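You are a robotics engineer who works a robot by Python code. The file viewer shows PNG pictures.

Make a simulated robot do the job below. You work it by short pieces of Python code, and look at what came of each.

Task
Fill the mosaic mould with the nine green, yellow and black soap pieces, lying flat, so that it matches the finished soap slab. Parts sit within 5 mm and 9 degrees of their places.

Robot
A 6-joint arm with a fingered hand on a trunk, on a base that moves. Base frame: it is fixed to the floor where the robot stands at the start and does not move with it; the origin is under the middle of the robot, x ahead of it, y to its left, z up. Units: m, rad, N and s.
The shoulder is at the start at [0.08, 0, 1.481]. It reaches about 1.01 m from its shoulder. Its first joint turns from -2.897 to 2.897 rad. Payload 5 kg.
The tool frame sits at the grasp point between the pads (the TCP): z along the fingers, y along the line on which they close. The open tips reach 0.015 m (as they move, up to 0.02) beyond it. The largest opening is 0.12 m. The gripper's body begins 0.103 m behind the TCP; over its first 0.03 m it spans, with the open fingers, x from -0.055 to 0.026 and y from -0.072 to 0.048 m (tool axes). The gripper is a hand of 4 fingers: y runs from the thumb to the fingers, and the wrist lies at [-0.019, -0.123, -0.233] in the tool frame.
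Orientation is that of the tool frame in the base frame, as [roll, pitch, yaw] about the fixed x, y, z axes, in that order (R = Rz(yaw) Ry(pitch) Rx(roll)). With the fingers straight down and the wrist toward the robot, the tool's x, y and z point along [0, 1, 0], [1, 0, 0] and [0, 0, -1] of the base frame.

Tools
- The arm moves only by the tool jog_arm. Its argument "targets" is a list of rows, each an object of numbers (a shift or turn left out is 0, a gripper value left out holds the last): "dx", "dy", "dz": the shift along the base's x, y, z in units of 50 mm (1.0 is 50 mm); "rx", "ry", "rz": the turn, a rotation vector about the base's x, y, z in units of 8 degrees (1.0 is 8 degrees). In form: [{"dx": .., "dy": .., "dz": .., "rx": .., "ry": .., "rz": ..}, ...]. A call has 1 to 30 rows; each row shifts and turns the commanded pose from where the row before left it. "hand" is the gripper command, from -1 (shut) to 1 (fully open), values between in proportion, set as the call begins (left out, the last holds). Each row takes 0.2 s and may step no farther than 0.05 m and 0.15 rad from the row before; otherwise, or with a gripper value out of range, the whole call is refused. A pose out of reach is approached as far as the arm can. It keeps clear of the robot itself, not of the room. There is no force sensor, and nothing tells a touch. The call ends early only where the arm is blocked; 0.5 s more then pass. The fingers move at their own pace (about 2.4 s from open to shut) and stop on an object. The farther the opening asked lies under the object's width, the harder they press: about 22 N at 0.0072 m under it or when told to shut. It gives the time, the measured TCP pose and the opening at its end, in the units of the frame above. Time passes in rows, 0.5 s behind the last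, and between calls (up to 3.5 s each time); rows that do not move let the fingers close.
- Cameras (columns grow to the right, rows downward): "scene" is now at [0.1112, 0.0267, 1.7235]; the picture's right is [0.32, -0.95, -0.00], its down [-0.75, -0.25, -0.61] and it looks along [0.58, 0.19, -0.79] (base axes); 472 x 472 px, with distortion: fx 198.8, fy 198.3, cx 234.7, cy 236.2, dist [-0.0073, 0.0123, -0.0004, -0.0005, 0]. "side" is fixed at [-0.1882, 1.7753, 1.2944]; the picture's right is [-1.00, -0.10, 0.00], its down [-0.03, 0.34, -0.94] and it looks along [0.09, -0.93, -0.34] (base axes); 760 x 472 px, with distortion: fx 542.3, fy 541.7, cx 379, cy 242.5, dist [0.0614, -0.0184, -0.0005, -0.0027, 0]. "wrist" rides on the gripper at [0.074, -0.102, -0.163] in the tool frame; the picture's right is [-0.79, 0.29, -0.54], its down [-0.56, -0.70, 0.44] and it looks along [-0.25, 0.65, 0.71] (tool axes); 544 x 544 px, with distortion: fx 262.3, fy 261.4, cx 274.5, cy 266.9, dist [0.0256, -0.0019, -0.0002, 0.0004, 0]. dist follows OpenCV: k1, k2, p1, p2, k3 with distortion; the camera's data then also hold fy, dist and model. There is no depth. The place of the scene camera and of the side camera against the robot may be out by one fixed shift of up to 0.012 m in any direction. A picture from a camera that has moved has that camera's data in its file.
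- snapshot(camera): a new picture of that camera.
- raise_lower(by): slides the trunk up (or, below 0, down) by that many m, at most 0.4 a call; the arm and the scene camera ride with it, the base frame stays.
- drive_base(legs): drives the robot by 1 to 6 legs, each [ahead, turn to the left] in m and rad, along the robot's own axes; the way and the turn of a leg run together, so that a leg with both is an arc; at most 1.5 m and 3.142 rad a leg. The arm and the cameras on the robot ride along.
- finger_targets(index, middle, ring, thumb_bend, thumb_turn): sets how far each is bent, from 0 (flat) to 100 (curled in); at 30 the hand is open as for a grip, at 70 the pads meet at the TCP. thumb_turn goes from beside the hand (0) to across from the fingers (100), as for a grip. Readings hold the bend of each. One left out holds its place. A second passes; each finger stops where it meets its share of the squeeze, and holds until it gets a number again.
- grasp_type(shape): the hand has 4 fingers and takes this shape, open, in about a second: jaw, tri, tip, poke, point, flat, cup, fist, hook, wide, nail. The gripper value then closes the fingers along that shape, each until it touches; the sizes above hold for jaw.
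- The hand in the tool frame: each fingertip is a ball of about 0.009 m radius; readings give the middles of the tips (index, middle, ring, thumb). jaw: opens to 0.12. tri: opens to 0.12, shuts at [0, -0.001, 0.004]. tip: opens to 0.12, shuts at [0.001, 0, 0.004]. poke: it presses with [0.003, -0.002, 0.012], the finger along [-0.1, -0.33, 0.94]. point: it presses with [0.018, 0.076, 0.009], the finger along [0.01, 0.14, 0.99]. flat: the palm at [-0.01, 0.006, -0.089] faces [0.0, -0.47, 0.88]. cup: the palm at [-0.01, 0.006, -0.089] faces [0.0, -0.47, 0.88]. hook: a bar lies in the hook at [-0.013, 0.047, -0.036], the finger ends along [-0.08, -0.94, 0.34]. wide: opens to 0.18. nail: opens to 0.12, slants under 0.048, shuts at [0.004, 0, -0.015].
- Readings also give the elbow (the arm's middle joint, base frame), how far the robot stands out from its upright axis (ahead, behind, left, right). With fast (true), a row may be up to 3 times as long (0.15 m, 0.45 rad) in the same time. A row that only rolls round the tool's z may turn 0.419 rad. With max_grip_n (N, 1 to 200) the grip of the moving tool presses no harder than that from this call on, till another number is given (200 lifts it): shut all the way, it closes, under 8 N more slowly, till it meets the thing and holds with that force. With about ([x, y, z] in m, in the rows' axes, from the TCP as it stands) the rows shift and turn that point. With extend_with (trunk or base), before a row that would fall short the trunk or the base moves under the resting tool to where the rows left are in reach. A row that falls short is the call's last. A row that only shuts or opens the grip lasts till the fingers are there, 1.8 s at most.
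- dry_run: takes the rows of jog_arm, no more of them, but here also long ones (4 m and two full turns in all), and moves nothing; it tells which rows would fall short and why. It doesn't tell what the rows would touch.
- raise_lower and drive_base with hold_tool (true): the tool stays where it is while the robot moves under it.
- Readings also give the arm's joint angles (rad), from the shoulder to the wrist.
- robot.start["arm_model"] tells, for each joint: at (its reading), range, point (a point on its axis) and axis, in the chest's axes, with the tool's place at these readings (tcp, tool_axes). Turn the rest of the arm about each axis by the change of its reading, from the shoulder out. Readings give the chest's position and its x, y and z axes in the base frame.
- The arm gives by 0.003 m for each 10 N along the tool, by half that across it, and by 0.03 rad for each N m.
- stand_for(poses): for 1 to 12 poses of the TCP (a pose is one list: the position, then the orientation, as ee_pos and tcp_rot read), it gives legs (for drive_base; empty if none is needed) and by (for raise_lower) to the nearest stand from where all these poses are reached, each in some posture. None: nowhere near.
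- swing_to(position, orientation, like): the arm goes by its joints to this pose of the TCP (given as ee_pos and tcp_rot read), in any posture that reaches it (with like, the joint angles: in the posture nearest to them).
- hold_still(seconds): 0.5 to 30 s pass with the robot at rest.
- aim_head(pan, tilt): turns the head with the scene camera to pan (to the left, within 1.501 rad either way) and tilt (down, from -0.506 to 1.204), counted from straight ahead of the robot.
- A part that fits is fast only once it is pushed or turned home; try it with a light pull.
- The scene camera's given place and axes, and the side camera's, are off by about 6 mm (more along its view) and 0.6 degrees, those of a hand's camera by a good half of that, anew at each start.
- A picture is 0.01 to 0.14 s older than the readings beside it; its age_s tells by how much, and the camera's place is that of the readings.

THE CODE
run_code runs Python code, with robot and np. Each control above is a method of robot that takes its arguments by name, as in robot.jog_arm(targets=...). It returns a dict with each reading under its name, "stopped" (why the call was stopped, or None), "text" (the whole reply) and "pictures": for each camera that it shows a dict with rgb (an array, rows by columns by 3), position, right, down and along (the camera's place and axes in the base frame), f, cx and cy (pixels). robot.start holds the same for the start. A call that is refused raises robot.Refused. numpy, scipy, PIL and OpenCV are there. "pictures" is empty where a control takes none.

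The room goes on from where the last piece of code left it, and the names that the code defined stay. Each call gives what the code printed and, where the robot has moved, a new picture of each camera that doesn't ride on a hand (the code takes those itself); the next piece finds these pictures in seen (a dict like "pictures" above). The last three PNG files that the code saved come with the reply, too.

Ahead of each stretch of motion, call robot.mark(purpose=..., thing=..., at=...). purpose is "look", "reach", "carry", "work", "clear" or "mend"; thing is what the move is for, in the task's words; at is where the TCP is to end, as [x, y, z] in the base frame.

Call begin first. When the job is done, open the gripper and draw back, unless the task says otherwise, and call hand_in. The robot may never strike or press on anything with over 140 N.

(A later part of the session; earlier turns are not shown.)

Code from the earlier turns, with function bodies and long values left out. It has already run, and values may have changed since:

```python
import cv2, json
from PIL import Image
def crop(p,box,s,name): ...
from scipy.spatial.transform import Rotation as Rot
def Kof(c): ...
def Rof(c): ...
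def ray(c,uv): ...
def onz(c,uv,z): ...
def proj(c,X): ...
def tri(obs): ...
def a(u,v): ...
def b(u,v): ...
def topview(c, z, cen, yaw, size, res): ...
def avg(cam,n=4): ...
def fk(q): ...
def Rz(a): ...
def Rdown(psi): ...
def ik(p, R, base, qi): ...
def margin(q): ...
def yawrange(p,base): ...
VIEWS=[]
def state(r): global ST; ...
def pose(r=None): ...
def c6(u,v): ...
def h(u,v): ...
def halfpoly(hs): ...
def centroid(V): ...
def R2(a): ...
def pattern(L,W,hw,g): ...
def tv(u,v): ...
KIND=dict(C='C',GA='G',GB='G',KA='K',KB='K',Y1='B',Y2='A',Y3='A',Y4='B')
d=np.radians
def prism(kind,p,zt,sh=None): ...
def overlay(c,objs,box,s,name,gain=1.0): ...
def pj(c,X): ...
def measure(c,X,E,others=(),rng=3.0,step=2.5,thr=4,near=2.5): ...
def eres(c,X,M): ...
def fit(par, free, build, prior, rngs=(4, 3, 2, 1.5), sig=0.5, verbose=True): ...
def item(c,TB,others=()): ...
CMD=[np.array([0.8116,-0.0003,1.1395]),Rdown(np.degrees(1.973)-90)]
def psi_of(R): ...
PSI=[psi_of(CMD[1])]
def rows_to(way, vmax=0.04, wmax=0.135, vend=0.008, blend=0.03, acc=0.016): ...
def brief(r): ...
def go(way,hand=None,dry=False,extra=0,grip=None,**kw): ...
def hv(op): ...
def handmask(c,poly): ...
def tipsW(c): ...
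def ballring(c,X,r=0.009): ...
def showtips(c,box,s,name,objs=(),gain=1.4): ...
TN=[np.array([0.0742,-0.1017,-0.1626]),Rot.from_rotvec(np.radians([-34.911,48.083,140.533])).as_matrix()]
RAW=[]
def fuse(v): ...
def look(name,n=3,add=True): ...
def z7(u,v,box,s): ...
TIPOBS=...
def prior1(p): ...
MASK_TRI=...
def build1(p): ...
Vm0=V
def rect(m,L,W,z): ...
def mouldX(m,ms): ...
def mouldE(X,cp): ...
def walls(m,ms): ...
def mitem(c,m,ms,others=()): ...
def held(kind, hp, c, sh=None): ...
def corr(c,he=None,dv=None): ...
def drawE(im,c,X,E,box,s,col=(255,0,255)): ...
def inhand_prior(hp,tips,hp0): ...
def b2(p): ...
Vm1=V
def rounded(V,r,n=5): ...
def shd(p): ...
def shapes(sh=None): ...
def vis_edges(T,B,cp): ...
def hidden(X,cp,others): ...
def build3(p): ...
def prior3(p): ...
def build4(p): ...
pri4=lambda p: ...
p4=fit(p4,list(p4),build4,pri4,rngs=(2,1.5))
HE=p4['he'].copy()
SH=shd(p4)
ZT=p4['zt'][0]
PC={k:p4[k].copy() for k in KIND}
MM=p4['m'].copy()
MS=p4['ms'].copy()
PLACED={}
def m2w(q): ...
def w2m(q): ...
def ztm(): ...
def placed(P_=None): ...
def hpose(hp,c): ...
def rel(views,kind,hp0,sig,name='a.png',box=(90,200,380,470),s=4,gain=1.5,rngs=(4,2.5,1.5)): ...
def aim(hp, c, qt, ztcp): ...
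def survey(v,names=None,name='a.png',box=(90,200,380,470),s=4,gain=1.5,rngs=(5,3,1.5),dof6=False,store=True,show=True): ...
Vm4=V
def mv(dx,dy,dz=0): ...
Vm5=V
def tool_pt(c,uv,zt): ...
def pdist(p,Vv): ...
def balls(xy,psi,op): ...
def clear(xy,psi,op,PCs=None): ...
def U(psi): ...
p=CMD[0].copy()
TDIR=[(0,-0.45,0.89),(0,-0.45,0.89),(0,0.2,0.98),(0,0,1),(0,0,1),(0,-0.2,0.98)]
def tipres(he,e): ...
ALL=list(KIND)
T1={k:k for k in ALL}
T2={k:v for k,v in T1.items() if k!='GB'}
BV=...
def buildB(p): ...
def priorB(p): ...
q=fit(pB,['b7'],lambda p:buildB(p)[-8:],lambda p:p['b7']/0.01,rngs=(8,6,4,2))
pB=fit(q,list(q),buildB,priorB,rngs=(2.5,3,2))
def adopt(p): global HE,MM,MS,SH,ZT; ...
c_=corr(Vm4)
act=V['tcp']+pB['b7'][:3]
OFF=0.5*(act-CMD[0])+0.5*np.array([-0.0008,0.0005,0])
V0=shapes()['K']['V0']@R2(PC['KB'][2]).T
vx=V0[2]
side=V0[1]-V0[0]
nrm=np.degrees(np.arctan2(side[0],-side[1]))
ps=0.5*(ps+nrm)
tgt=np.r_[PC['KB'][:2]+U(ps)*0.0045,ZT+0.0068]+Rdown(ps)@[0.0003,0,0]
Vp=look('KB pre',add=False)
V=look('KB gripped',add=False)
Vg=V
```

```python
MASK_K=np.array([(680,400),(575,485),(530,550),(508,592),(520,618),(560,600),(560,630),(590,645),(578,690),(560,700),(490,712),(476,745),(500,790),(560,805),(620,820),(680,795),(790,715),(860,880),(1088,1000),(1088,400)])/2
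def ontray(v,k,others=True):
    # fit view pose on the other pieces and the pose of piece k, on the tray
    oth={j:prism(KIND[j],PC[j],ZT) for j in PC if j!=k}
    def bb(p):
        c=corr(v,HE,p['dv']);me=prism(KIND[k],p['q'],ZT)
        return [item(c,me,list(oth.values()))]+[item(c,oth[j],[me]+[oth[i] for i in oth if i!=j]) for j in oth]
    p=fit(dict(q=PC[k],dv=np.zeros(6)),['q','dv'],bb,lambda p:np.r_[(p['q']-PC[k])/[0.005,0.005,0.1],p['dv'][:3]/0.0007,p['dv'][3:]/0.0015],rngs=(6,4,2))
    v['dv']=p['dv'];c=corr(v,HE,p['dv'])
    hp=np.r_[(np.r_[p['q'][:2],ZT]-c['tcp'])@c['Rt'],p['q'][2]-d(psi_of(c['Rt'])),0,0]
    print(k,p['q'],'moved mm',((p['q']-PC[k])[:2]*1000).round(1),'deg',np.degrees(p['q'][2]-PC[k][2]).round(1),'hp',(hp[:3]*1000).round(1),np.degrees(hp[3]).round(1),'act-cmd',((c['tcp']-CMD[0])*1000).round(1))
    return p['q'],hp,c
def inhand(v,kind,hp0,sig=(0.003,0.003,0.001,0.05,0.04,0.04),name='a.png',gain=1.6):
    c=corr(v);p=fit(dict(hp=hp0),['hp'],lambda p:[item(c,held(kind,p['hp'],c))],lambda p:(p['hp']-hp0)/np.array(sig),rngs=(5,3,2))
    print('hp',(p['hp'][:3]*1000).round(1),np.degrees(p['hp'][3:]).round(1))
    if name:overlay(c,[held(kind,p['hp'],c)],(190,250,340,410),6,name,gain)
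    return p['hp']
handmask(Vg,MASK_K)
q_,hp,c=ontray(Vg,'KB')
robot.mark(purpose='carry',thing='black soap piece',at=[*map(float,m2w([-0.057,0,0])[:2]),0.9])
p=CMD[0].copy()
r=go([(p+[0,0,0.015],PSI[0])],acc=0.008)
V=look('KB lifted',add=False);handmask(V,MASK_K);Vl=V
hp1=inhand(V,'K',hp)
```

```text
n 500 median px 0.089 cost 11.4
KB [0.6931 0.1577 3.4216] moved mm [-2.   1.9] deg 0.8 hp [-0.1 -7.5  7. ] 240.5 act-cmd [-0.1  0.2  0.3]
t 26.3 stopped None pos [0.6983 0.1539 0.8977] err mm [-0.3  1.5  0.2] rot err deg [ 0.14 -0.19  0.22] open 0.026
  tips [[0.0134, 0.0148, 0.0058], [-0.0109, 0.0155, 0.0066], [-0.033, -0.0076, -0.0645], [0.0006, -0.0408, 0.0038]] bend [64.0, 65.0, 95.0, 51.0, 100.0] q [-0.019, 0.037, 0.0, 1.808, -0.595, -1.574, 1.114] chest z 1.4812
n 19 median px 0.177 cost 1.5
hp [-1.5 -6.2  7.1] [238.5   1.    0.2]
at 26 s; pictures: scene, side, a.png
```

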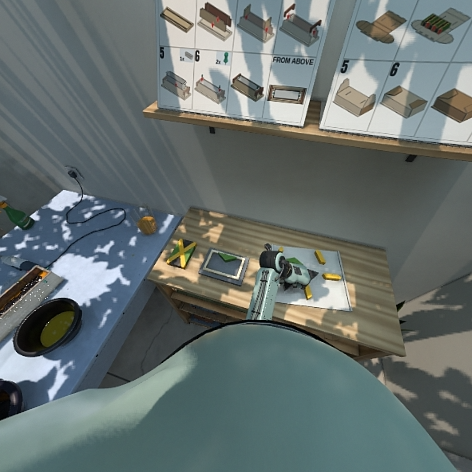

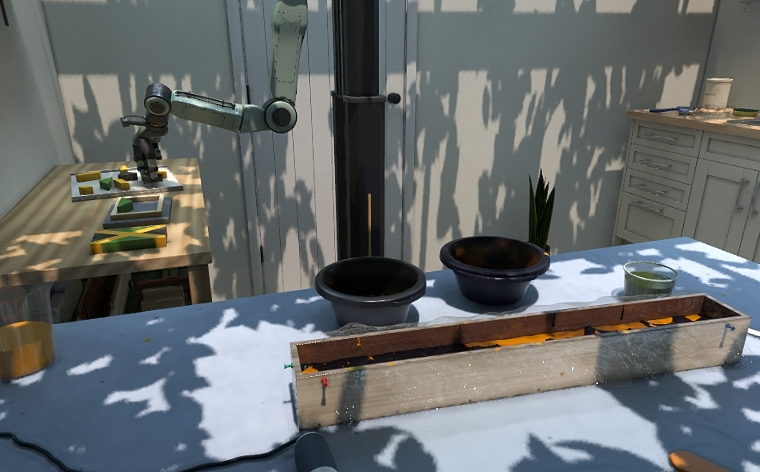

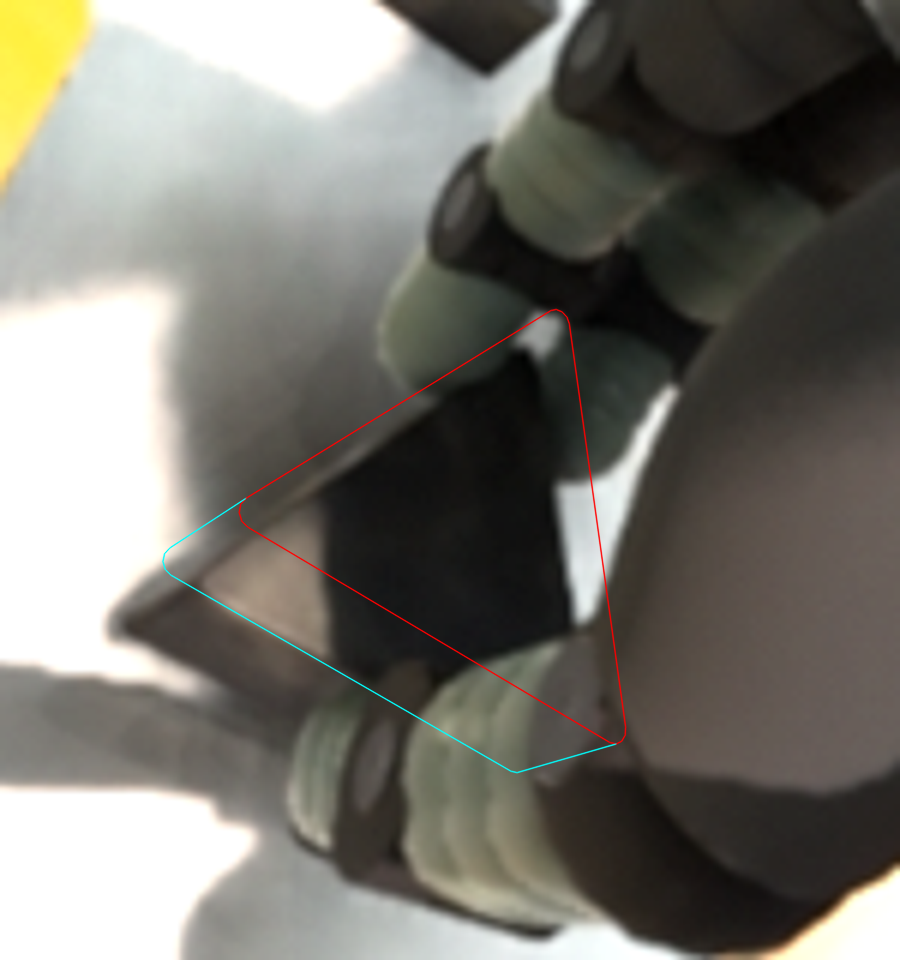

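```python
V=look('KB lifted b',add=False);Vl2=V
MASK_K2=np.array([(680,400),(575,485),(530,550),(500,605),(515,632),(560,612),(560,660),(585,665),(572,705),(555,710),(485,725),(470,760),(490,800),(560,820),(620,825),(680,795),(790,715),(860,880),(1088,1000),(1088,400)])/2
handmask(V,MASK_K2)
print('change between the two pictures',np.abs(Vl['rgb'].astype(int)-V['rgb'])[250:410,190:340].mean())
h0=hp.copy();h0[1]-=0.0075
hp1=inhand(V,'K',h0,sig=(0.004,0.004,0.01,0.08,0.1,0.1))
D3=avg('side',8);Rr=Rof(D3);D3.update(right=Rr[:,0],down=Rr[:,1],along=Rr[:,2],tcp=D3['position'].copy(),Rt=np.eye(3))
Image.fromarray(overlay(D3,[],(120,140,190,200),14,None,1.8)).save('b.png')
```

```text
change between the two pictures 0.6802083333333333
n 34 median px 0.208 cost 2.1
hp [  2.  -16.3   4.9] [238.5  -0.1  -0.3]
at 26 s; pictures: a.png, b.png
```

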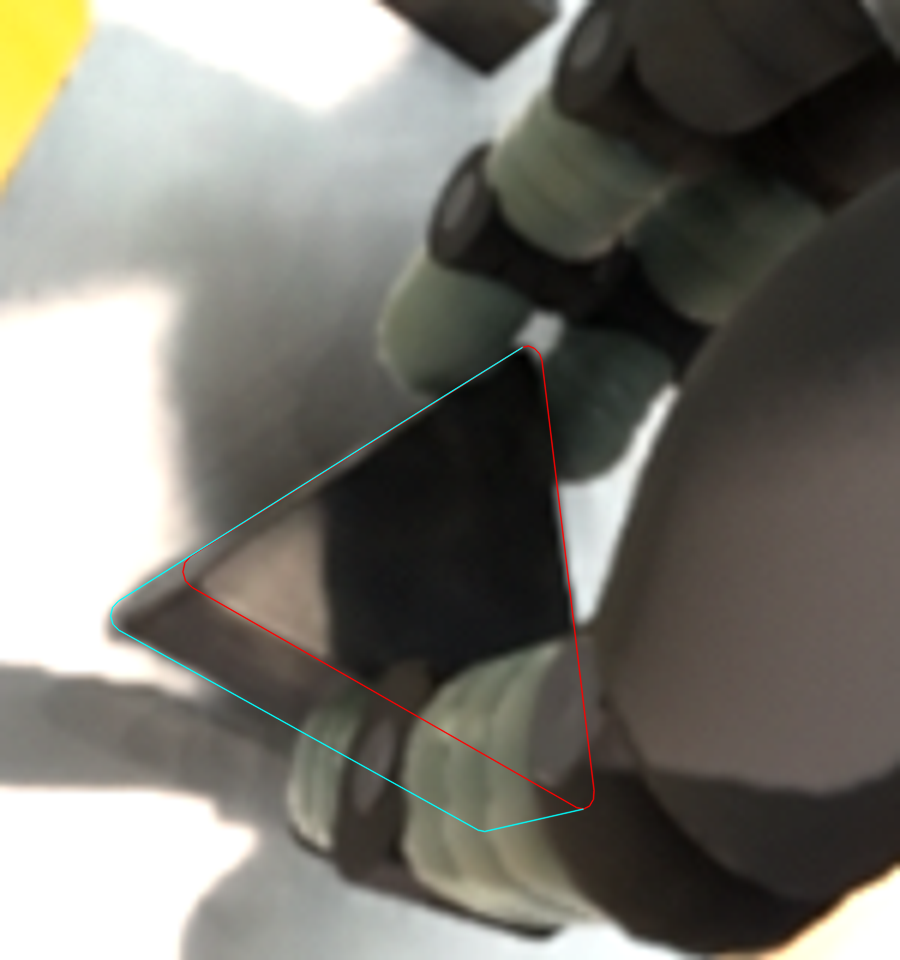

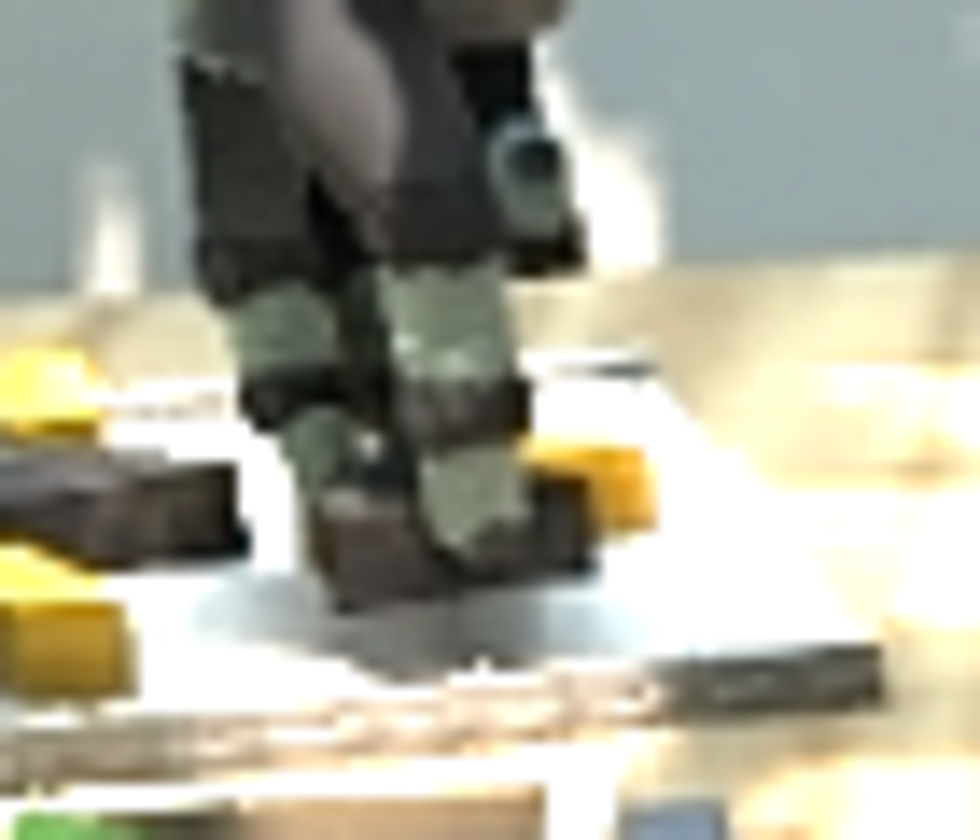

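```python
def pose_for(hp,qt,z):
    w=m2w(qt);ps=np.degrees(w[2]-hp[3]);ps=(ps+135)%360-135
    return np.r_[w[:2]-(Rdown(ps)@hp[:3])[:2],z],ps
hp=np.array([0.001,-0.0155,0.007,d(238.5),0,0])
OFF=np.array([-0.0007,0.0006,0.0])
xK=MS[1]/2+shapes()['K']['V'][:,0].min()+0.0004
t_,ps=pose_for(hp,[-xK+0.003,0,0],0.916);print(t_,ps)
p=CMD[0].copy()
r=go([(p+[0,0,0.045],PSI[0]+3),(t_+[0.003,-0.012,0.028],ps-2),(t_-OFF,ps)],blend=0.035,acc=0.014)
V=look('KB over slot');handmask(V,MASK_K2);Vk1=V
hp,q,c=rel([V],'K',hp,np.array([0.003,0.003,0.001,0.06,0.03,0.03]),gain=1.8)
```

```text
[0.5684 0.5046 0.916 ] 54.49124712677525
t 30.1 stopped None pos [0.5688 0.5036 0.9154] err mm [-0.3 -0.4 -0.6] rot err deg [-0.1   0.21  0.3 ] open 0.0243
  tips [[0.0138, 0.0144, 0.0058], [-0.0117, 0.0147, 0.0068], [-0.0329, -0.0056, -0.0756], [0.0, -0.0401, 0.0043]] bend [65.0, 65.0, 100.0, 55.0, 100.0] q [-0.469, 0.134, 0.0, 1.744, 0.054, -1.237, -0.084] chest z 1.4812
n 745 median px 0.13 cost 30.8
hp mm [ -0.3 -15.7   6.7] deg [239.5   0.1  -0.2] sd [0.7 0.5 0.9] [0.9 1.  1.6] dv [ 0.9 -0.   0.7 -1.1 -1.1 -0.8]
in mould frame mm [-52.57   1.84] yaw 1.23 bottom over floor 22.8 23.1 act-cmd [0.8 0.3 0. ]
tips in mould frame [array([-80.3,  20. ,  37.3]), array([-58.8,  33.7,  36.3]), array([-39.9, -19.1,  39. ])] (z: ball bottom over floor)
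at 30 s; pictures: scene, side, a.png
```

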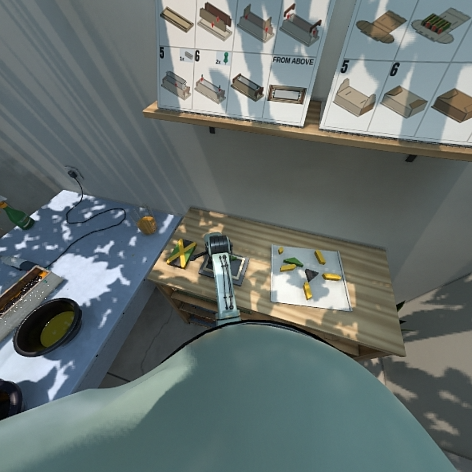

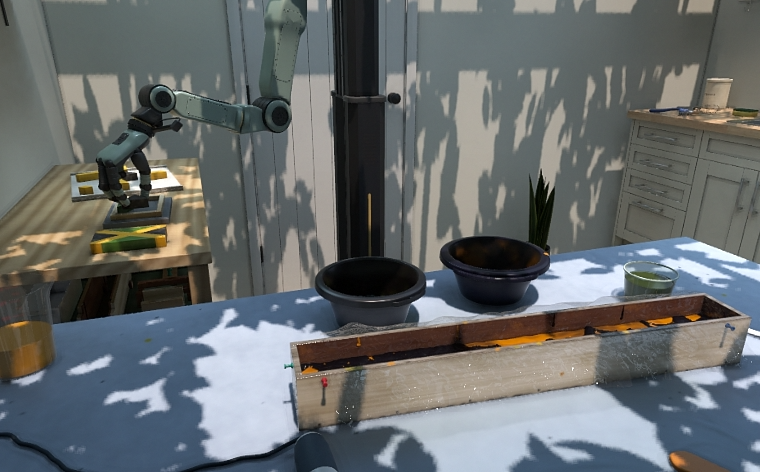

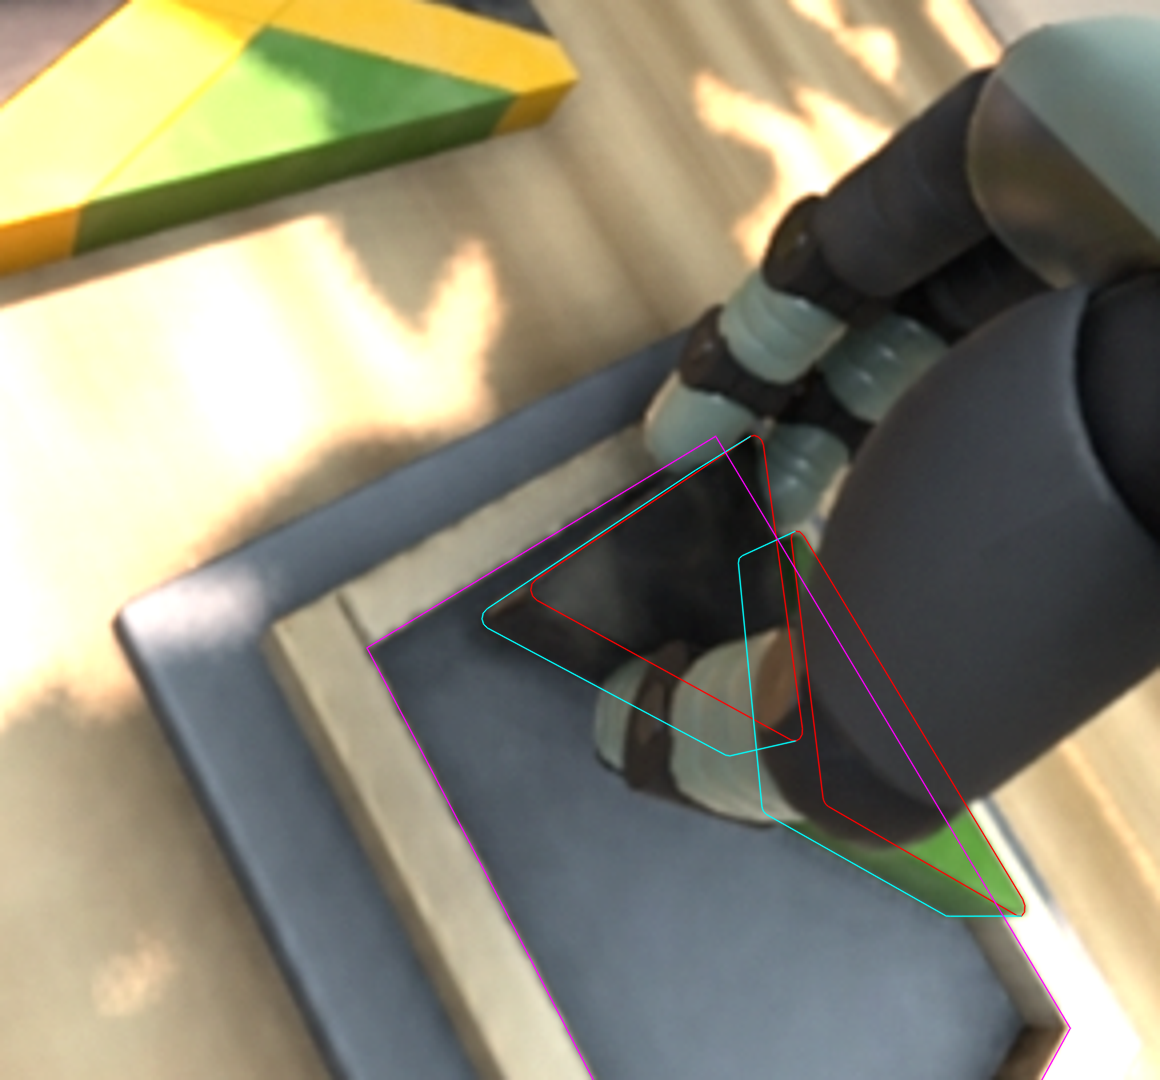

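```python
def avg(cam,n=4):
    ps=[robot.snapshot(camera=cam)['pictures'][cam] for i in range(n)]
    p=dict(ps[-1]);p['rgb']=np.mean([q['rgb'] for q in ps],0).astype(np.float32);return p
def overlay(c,objs,box,s,name,gain=1.0,gam=1.0):
    box=np.array(box);a_=np.clip(255*(np.clip(c['rgb']*gain,0,255)/255.)**gam,0,255).astype(np.uint8)
    im=np.array(Image.fromarray(a_).crop(tuple(box)).resize(((box[2]-box[0])*s,(box[3]-box[1])*s),Image.BICUBIC))
    for T,B in objs:
        X=np.r_[T,B]
        if (((X-c['position'])@c['along'])<0.02).any():continue
        uv=(pj(c,X)-box[:2]+.5)*s-.5
        if np.abs(uv).max()>20000:continue
        for i,j,t in vis_edges(T,B,c['position']):
            cv2.line(im,tuple((uv[i]*16).astype(int).tolist()),tuple((uv[j]*16).astype(int).tolist()),(255,0,0) if t in('sil','crease') else (0,255,255),1,cv2.LINE_AA,4)
    if name: Image.fromarray(im).save(name)
    return im
def crop(p,box,s,name,gain=1.0,gam=1.0): overlay(p,[],box,s,name,gain,gam)
measure.__defaults__=((),3.0,2.5,1.5,2.5)
Vk1['rgb']=avg('wrist',8)['rgb']
hp,q,c=rel([Vk1],'K',np.array([0.001,-0.0151,0.007,d(238.5),0,0]),np.array([0.002,0.002,0.0008,0.04,0.02,0.02]),gain=1.8,rngs=(2.5,2,1.5))
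overlay(c,[held('K',hp,c)],(195,280,315,400),9,'b.png',2.5,0.7);crop(c,(195,280,315,400),9,'c.png',2.5,0.7)
```

```text
n 755 median px 0.128 cost 30.4
hp mm [ -0.1 -15.4   6.7] deg [239.8   0.5  -0.2] sd [0.5 0.4 0.7] [0.8 0.8 1.1] dv [ 0.9 -0.   0.7 -1.1 -1.  -0.8]
in mould frame mm [-52.84   1.92] yaw 1.52 bottom over floor 22.5 23.2 act-cmd [0.8 0.3 0. ]
tips in mould frame [array([-80.3,  20. ,  37.3]), array([-58.8,  33.7,  36.3]), array([-39.9, -19.1,  39. ])] (z: ball bottom over floor)
at 30 s; pictures: a.png, b.png, c.png
```

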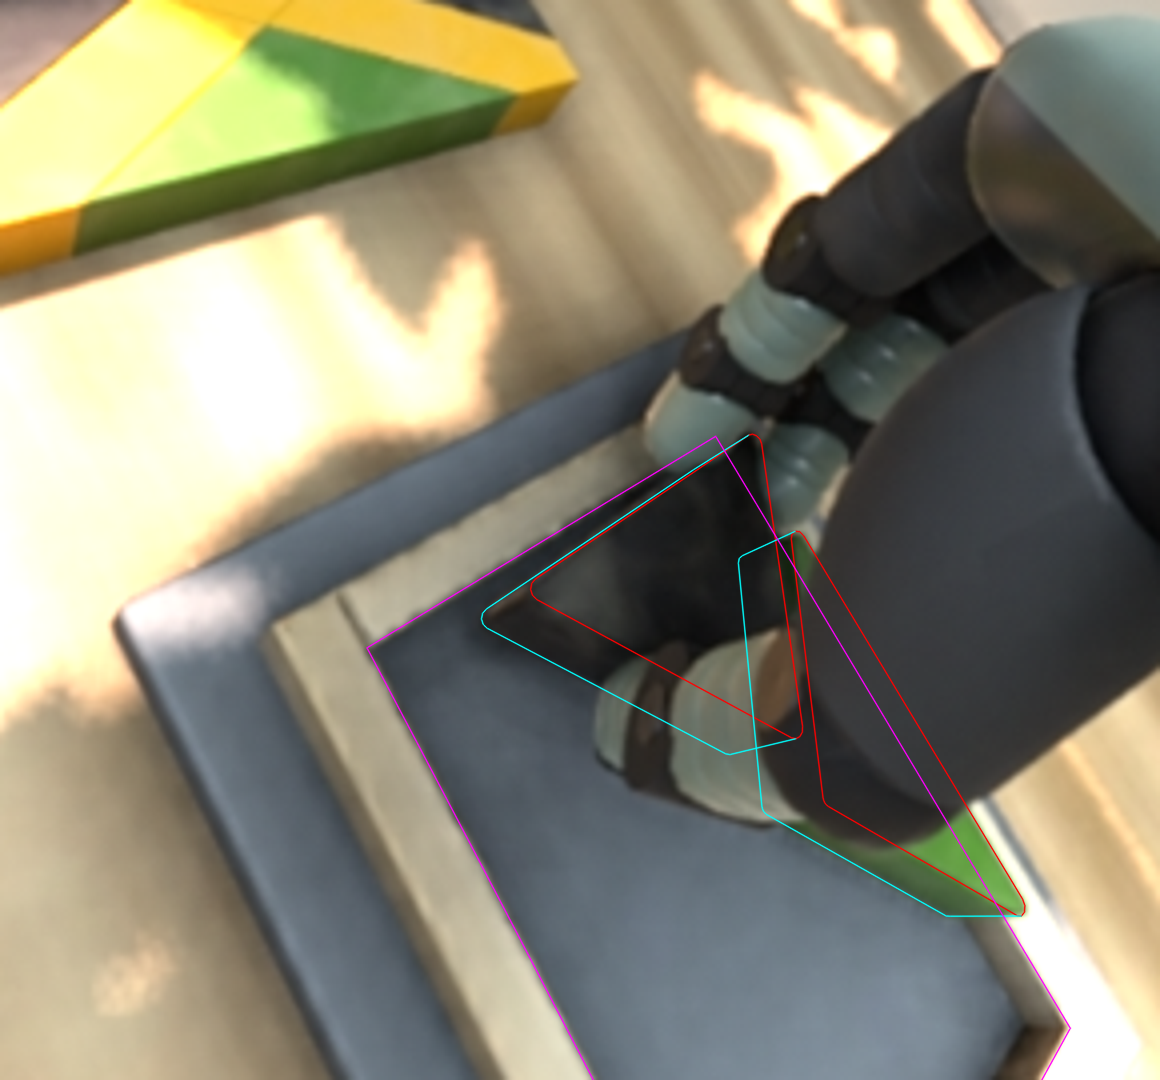

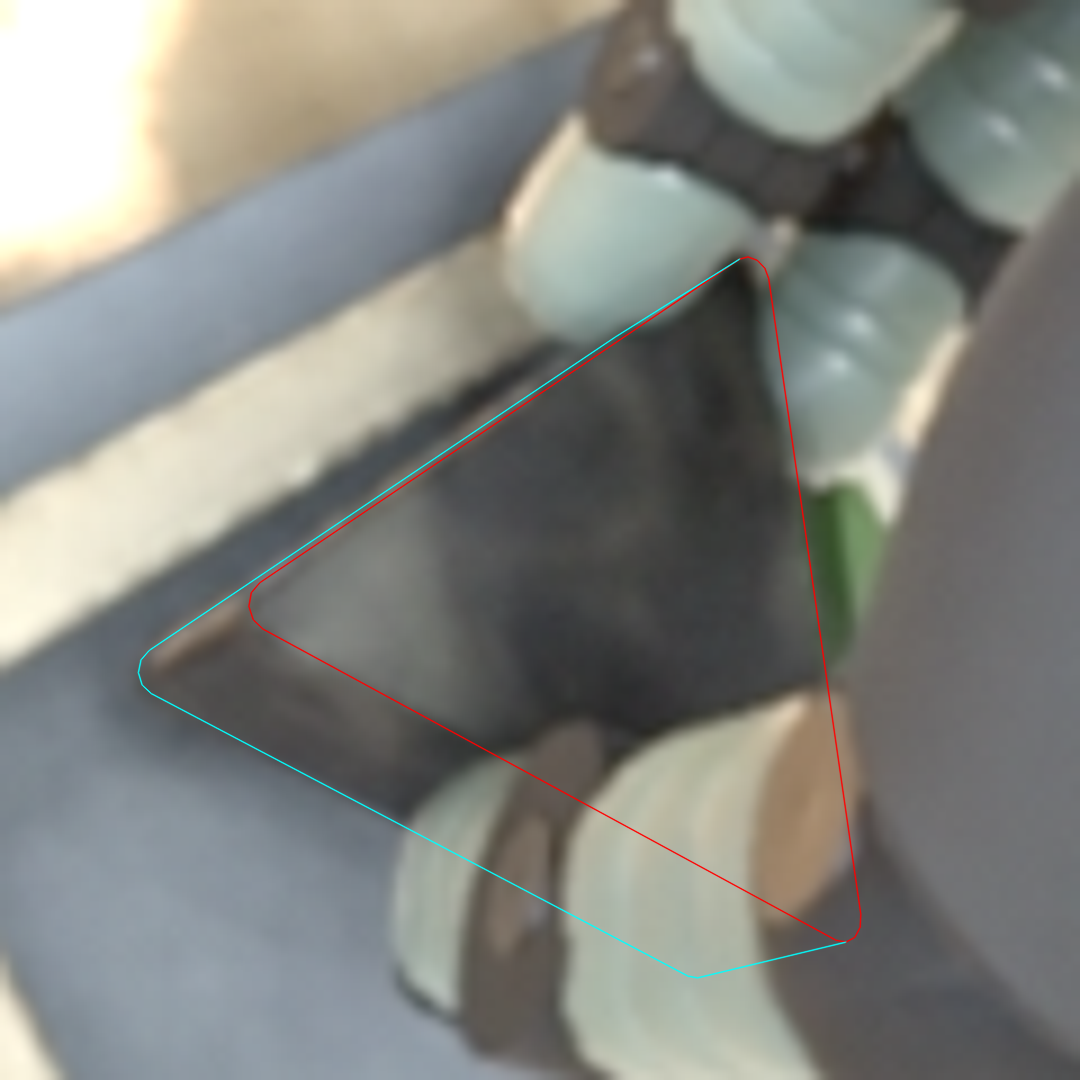

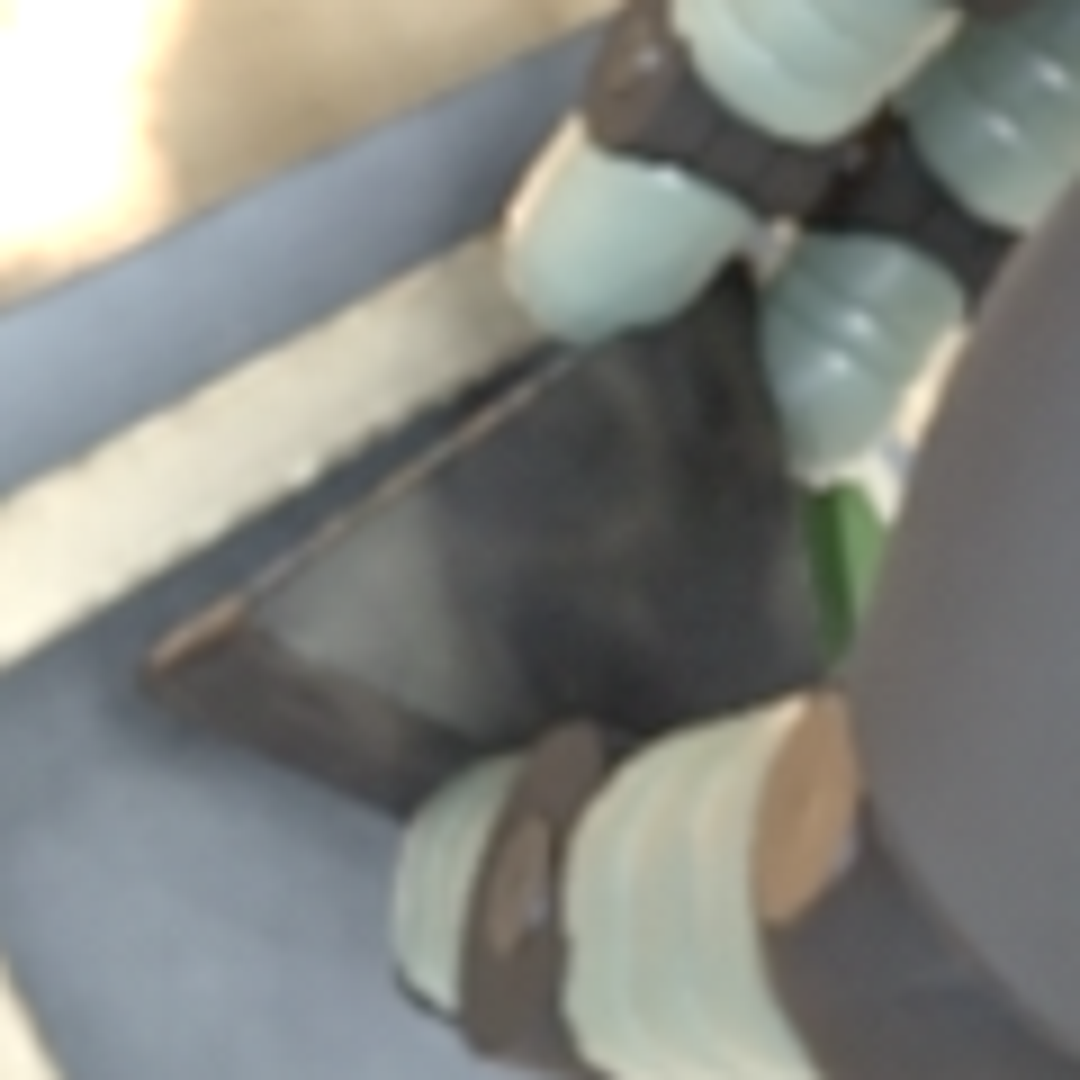

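```python
zr=MS[0]+0.0215
w1=aim(hp,c,[-xK+0.0025,0.0003,0],zr+0.008);w2=aim(hp,c,[-xK+0.0025,0.0003,0],zr);w3=aim(hp,c,[-xK-0.0003,0.0003,0],zr)
r=go([w1,w2,w3],vend=0.003,acc=0.008,blend=0.003)
V=look('KB low',6);handmask(V,MASK_K2);Vk2=V
hp,q,c=rel([V],'K',hp,np.array([0.002,0.002,0.0006,0.04,0.02,0.015]),gain=1.8,rngs=(3,2,1.5))
overlay(c,[held('K',hp,c)],(195,280,315,400),9,'b.png',2.5,0.7);print(xK)
```

```text
t 31.0 stopped None pos [0.5665 0.5059 0.8989] err mm [ 0.5 -2.1 -1.1] rot err deg [-0.13  0.17 -0.02] open 0.0248
  tips [[0.0138, 0.0144, 0.0058], [-0.0122, 0.0144, 0.0063], [-0.0329, -0.0056, -0.0756], [-0.0004, -0.0407, 0.0041]] bend [65.0, 66.0, 100.0, 55.0, 100.0] q [-0.489, 0.129, 0.0, 1.705, 0.023, -1.19, -0.035] chest z 1.4815
n 768 median px 0.16 cost 36.3
hp mm [ -0.  -15.8   6.7] deg [240.3   0.6  -0.3] sd [0.6 0.4 0.6] [0.8 0.7 0.8] dv [ 0.3  0.2  0.5 -0.8  0.5  0. ]
in mould frame mm [-56.73  -0.38] yaw 0.36 bottom over floor 6.4 7.2 act-cmd [ 1.  -1.  -0.1]
tips in mould frame [array([-83.8,  18.9,  21.2]), array([-61.3,  31.9,  20.7]), array([-44. , -21.7,  23.1])] (z: ball bottom over floor)
0.05768887701360423
at 31 s; pictures: scene, side, a.png, b.png
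```

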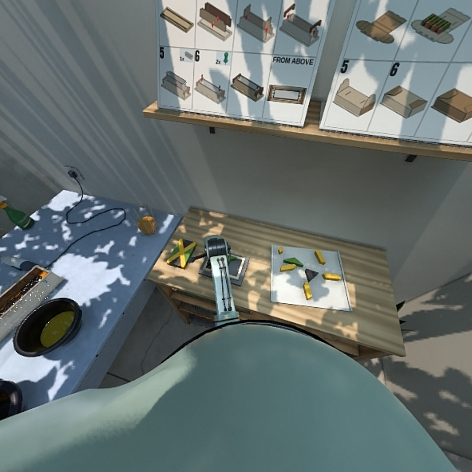

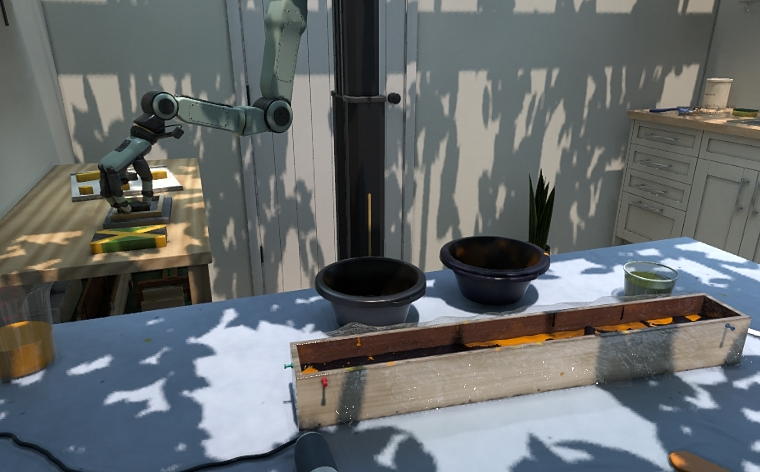

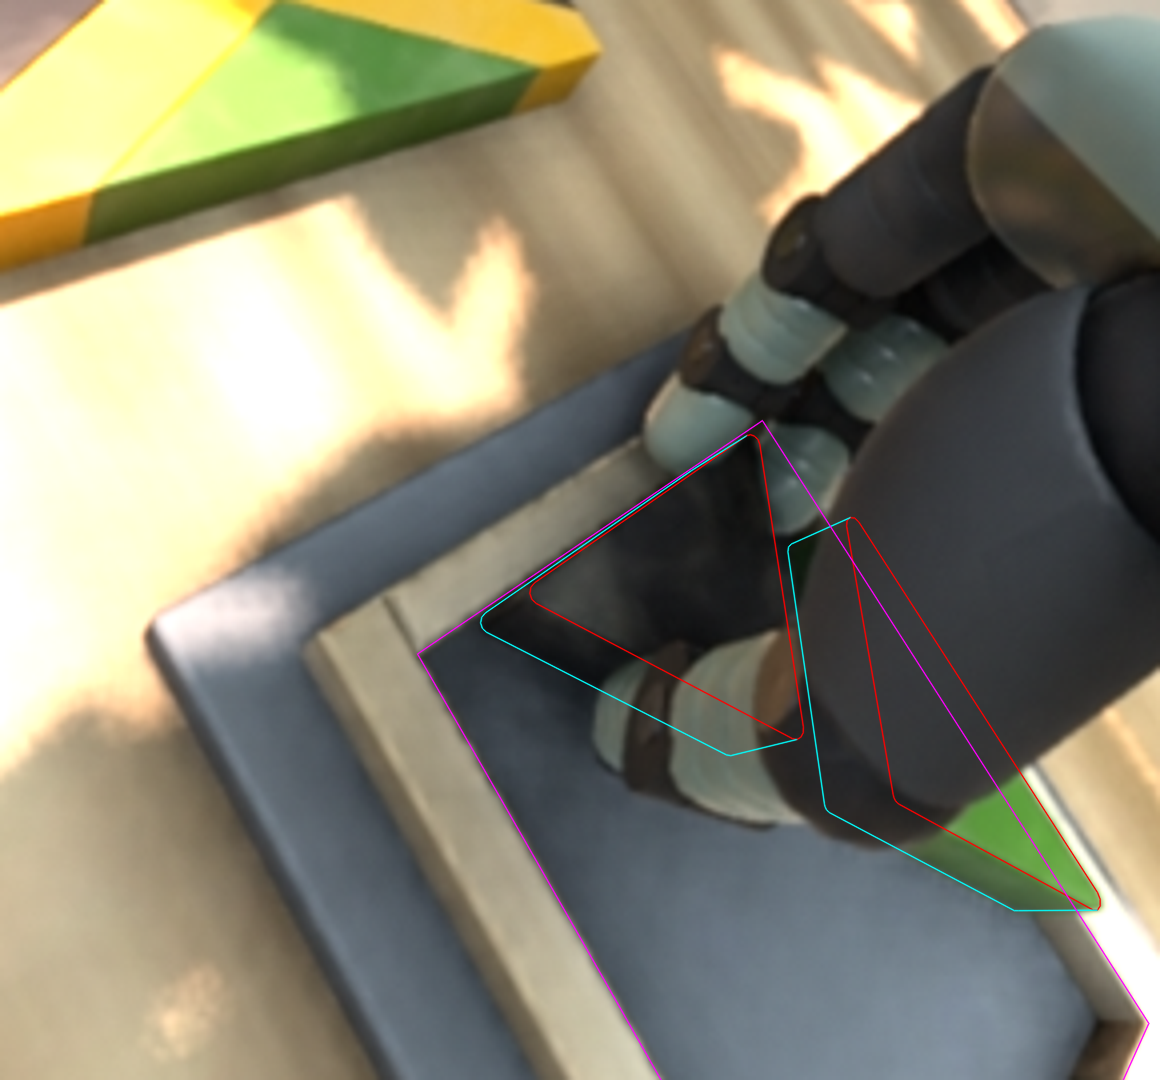

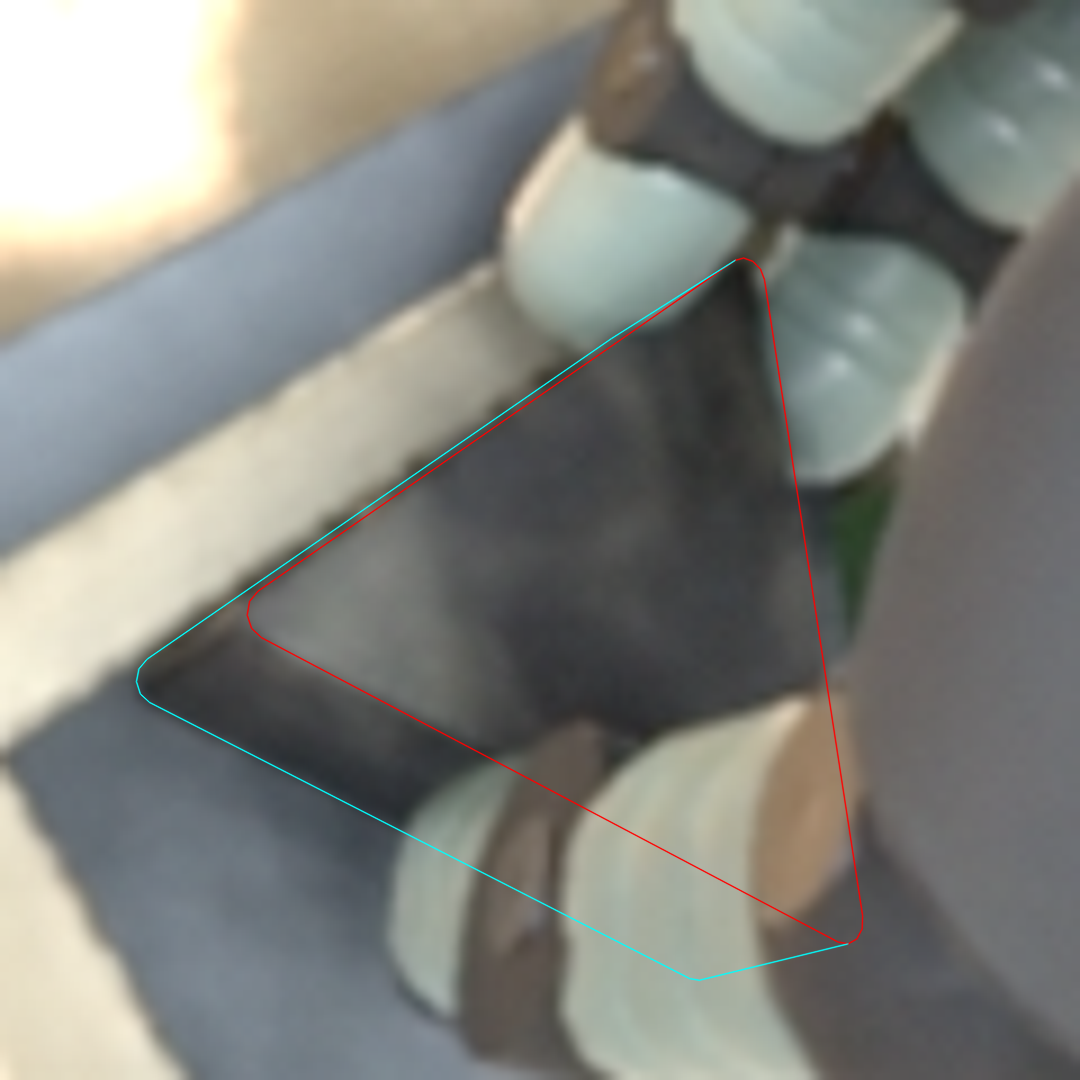

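```python
robot.mark(purpose='clear',thing='black soap piece',at=[*map(float,CMD[0])])
r=state(robot.finger_targets(thumb_bend=45));brief(r)
V=look('KB released',6);Vk3=V
handmask(V,np.array([(680,400),(575,485),(530,550),(500,605),(515,632),(560,612),(560,660),(585,665),(572,705),(555,725),(475,745),(460,790),(490,830),(560,850),(620,845),(690,795),(790,715),(860,880),(1088,1000),(1088,400)])/2)
PLACED['KB']=q.copy()
c=survey(V,['KB'],gain=1.8,rngs=(4,2.5,1.5))
overlay(c,[placed()['KB']],(185,280,315,410),8,'b.png',2.5,0.7);
```

```text
t 32.1 stopped None pos [0.5657 0.5085 0.8996] err mm [-0.3  0.5 -0.4] rot err deg [0.02 0.27 0.21] open 0.0506
  tips [[0.0118, 0.0146, 0.0064], [-0.0122, 0.0144, 0.0063], [-0.0329, -0.0056, -0.0756], [-0.0025, -0.0503, 0.0041]] bend [65.0, 66.0, 100.0, 47.0, 100.0] q [-0.489, 0.129, 0.0, 1.705, 0.024, -1.19, -0.035] chest z 1.4799
n 743 median px 0.171 cost 37.6
KB [-56.8   -2.74] -0.7  sd [0.51 0.32] 1.07
at 32 s; pictures: scene, side, a.png, b.png
```

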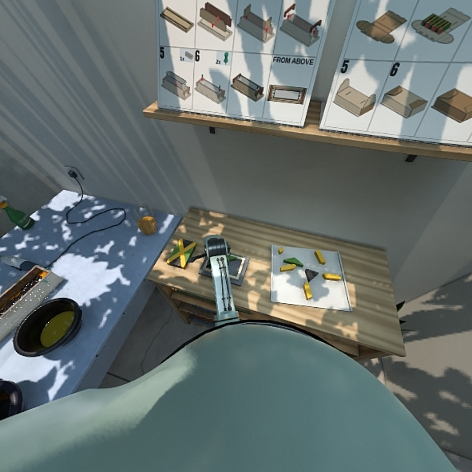

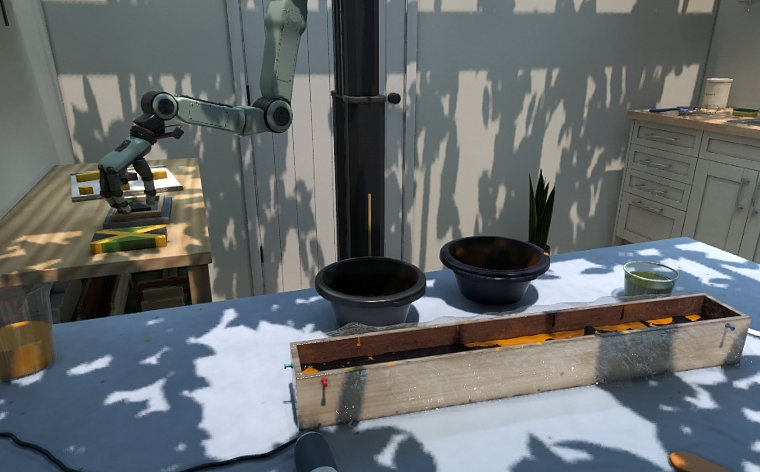

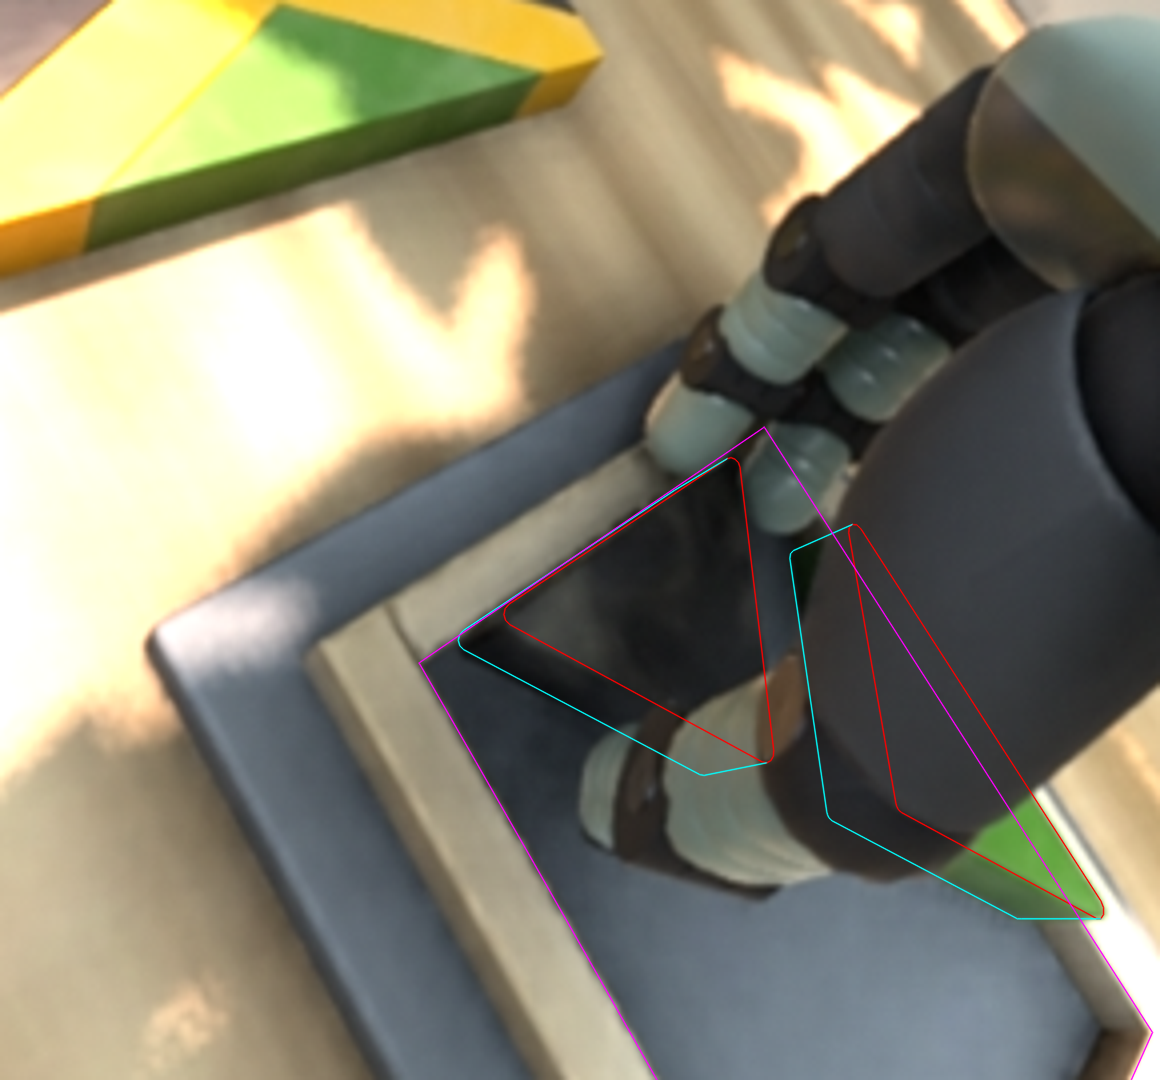

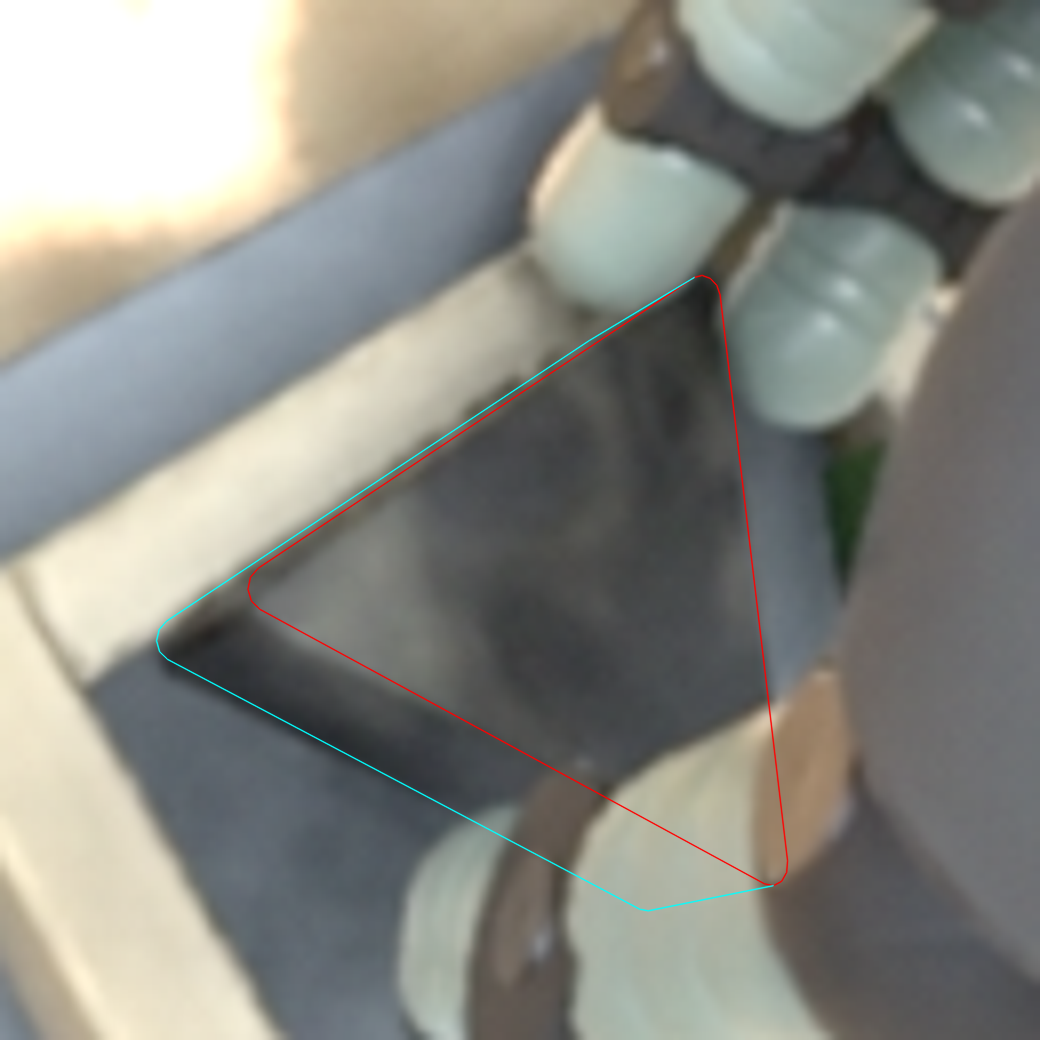

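```python
def tilted(psi,deg): return Rdown(psi)@np.array([1.,0,0])*d(deg)   # about tool x; negative dips the thumb
def point_to(c,pt_tool,X,psi,tilt=0.0):
    # command that brings a tool-frame point to world X
    Rerr=c['Rt']@CMD[1].T;rv=tilted(psi,tilt);R=Rerr@Rot.from_rotvec(rv).as_matrix()@Rdown(psi)
    return (np.array(X)-R@np.array(pt_tool)-(c['tcp']-CMD[0]),psi,rv)
def M3(x,y,zf): return np.r_[m2w([x*1e-3,y*1e-3,0])[:2],MS[0]-MS[4]+zf*1e-3]
def inM(X): return (np.r_[w2m([X[0],X[1],0])[:2],X[2]-MS[0]+MS[4]]*1000).round(1)
th=np.array([-0.003,-0.0532,0.0086]);fi=np.array([0.012,0.012,0.0115])
print('thumb',inM(c['tcp']+c['Rt']@th),'index',inM(c['tcp']+c['Rt']@fi))
Vk=shapes()['K']['V0']@R2(PLACED['KB'][2]).T+PLACED['KB'][:2];print(Vk*1000)
e=Vk[1]-Vk[0];e/=np.linalg.norm(e);n=np.array([e[1],-e[0]])
cp=(Vk[0]+e*0.027+n*0.009)*1000;print(cp)
w1=point_to(c,th,M3(*(cp+n*1.5),22.6),PSI[0],-4.2);w2=point_to(c,th,M3(*cp,22.6),PSI[0],-4.2);w3=point_to(c,th,M3(*(cp+[-0.9,3.0]),22.6),PSI[0],-4.2)
for w in(w1,w3):
    R=Rot.from_rotvec(w[2]).as_matrix()@Rdown(w[1]);t_=w[0]+c['tcp']-CMD[0];print('index',inM(t_+R@fi),'thumb',inM(t_+R@th),w[0]-CMD[0])
```

```text
thumb [-36.8 -30.8  27.7] index [-82.5  18.1  24.7]
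[[-74.6481 -34.5472]
 [-21.8787  -3.1596]
 [-73.87    29.5007]]
[-46.8419 -28.4796]
index [-91.7  19.2  24.4] thumb [-46.1 -29.8  22.5] [-0.0032  0.0083 -0.0012]
index [-93.4  23.5  24.4] thumb [-47.8 -25.5  22.5] [ 0.0001  0.0115 -0.0012]
at 32 s; pictures: none, as the robot has not moved
```

```python
robot.mark(purpose='work',thing='black soap piece',at=[*map(float,w3[0])])
r=go([w1,w2,w3],vend=0.002,acc=0.006,blend=0.002)
mk=V['mask'];V=look('KB nudged',6);V['mask']=mk;Vk4=V
PLACED['KB']=np.array([-0.0573,-0.0005,0])
c=survey(V,['KB'],gain=1.8,rngs=(4,2.5,1.5))
overlay(c,[placed()['KB']],(175,290,305,420),8,'b.png',2.5,0.7);
```

```text
t 33.6 stopped None pos [0.5648 0.5185 0.8988] err mm [-1.4 -0.9  0. ] rot err deg [-0.34  0.19  0.1 ] open 0.0536
  tips [[0.0118, 0.0146, 0.0064], [-0.0122, 0.0144, 0.0063], [-0.0329, -0.0056, -0.0756], [-0.0028, -0.0532, 0.0037]] bend [65.0, 66.0, 100.0, 43.0, 100.0] q [-0.506, 0.106, 0.0, 1.703, 0.01, -1.096, -0.017] chest z 1.4814
n 745 median px 0.178 cost 49.5
KB [-57.49  -2.08] 1.67  sd [0.32 0.45] 0.96
at 34 s; pictures: scene, side, a.png, b.png
```

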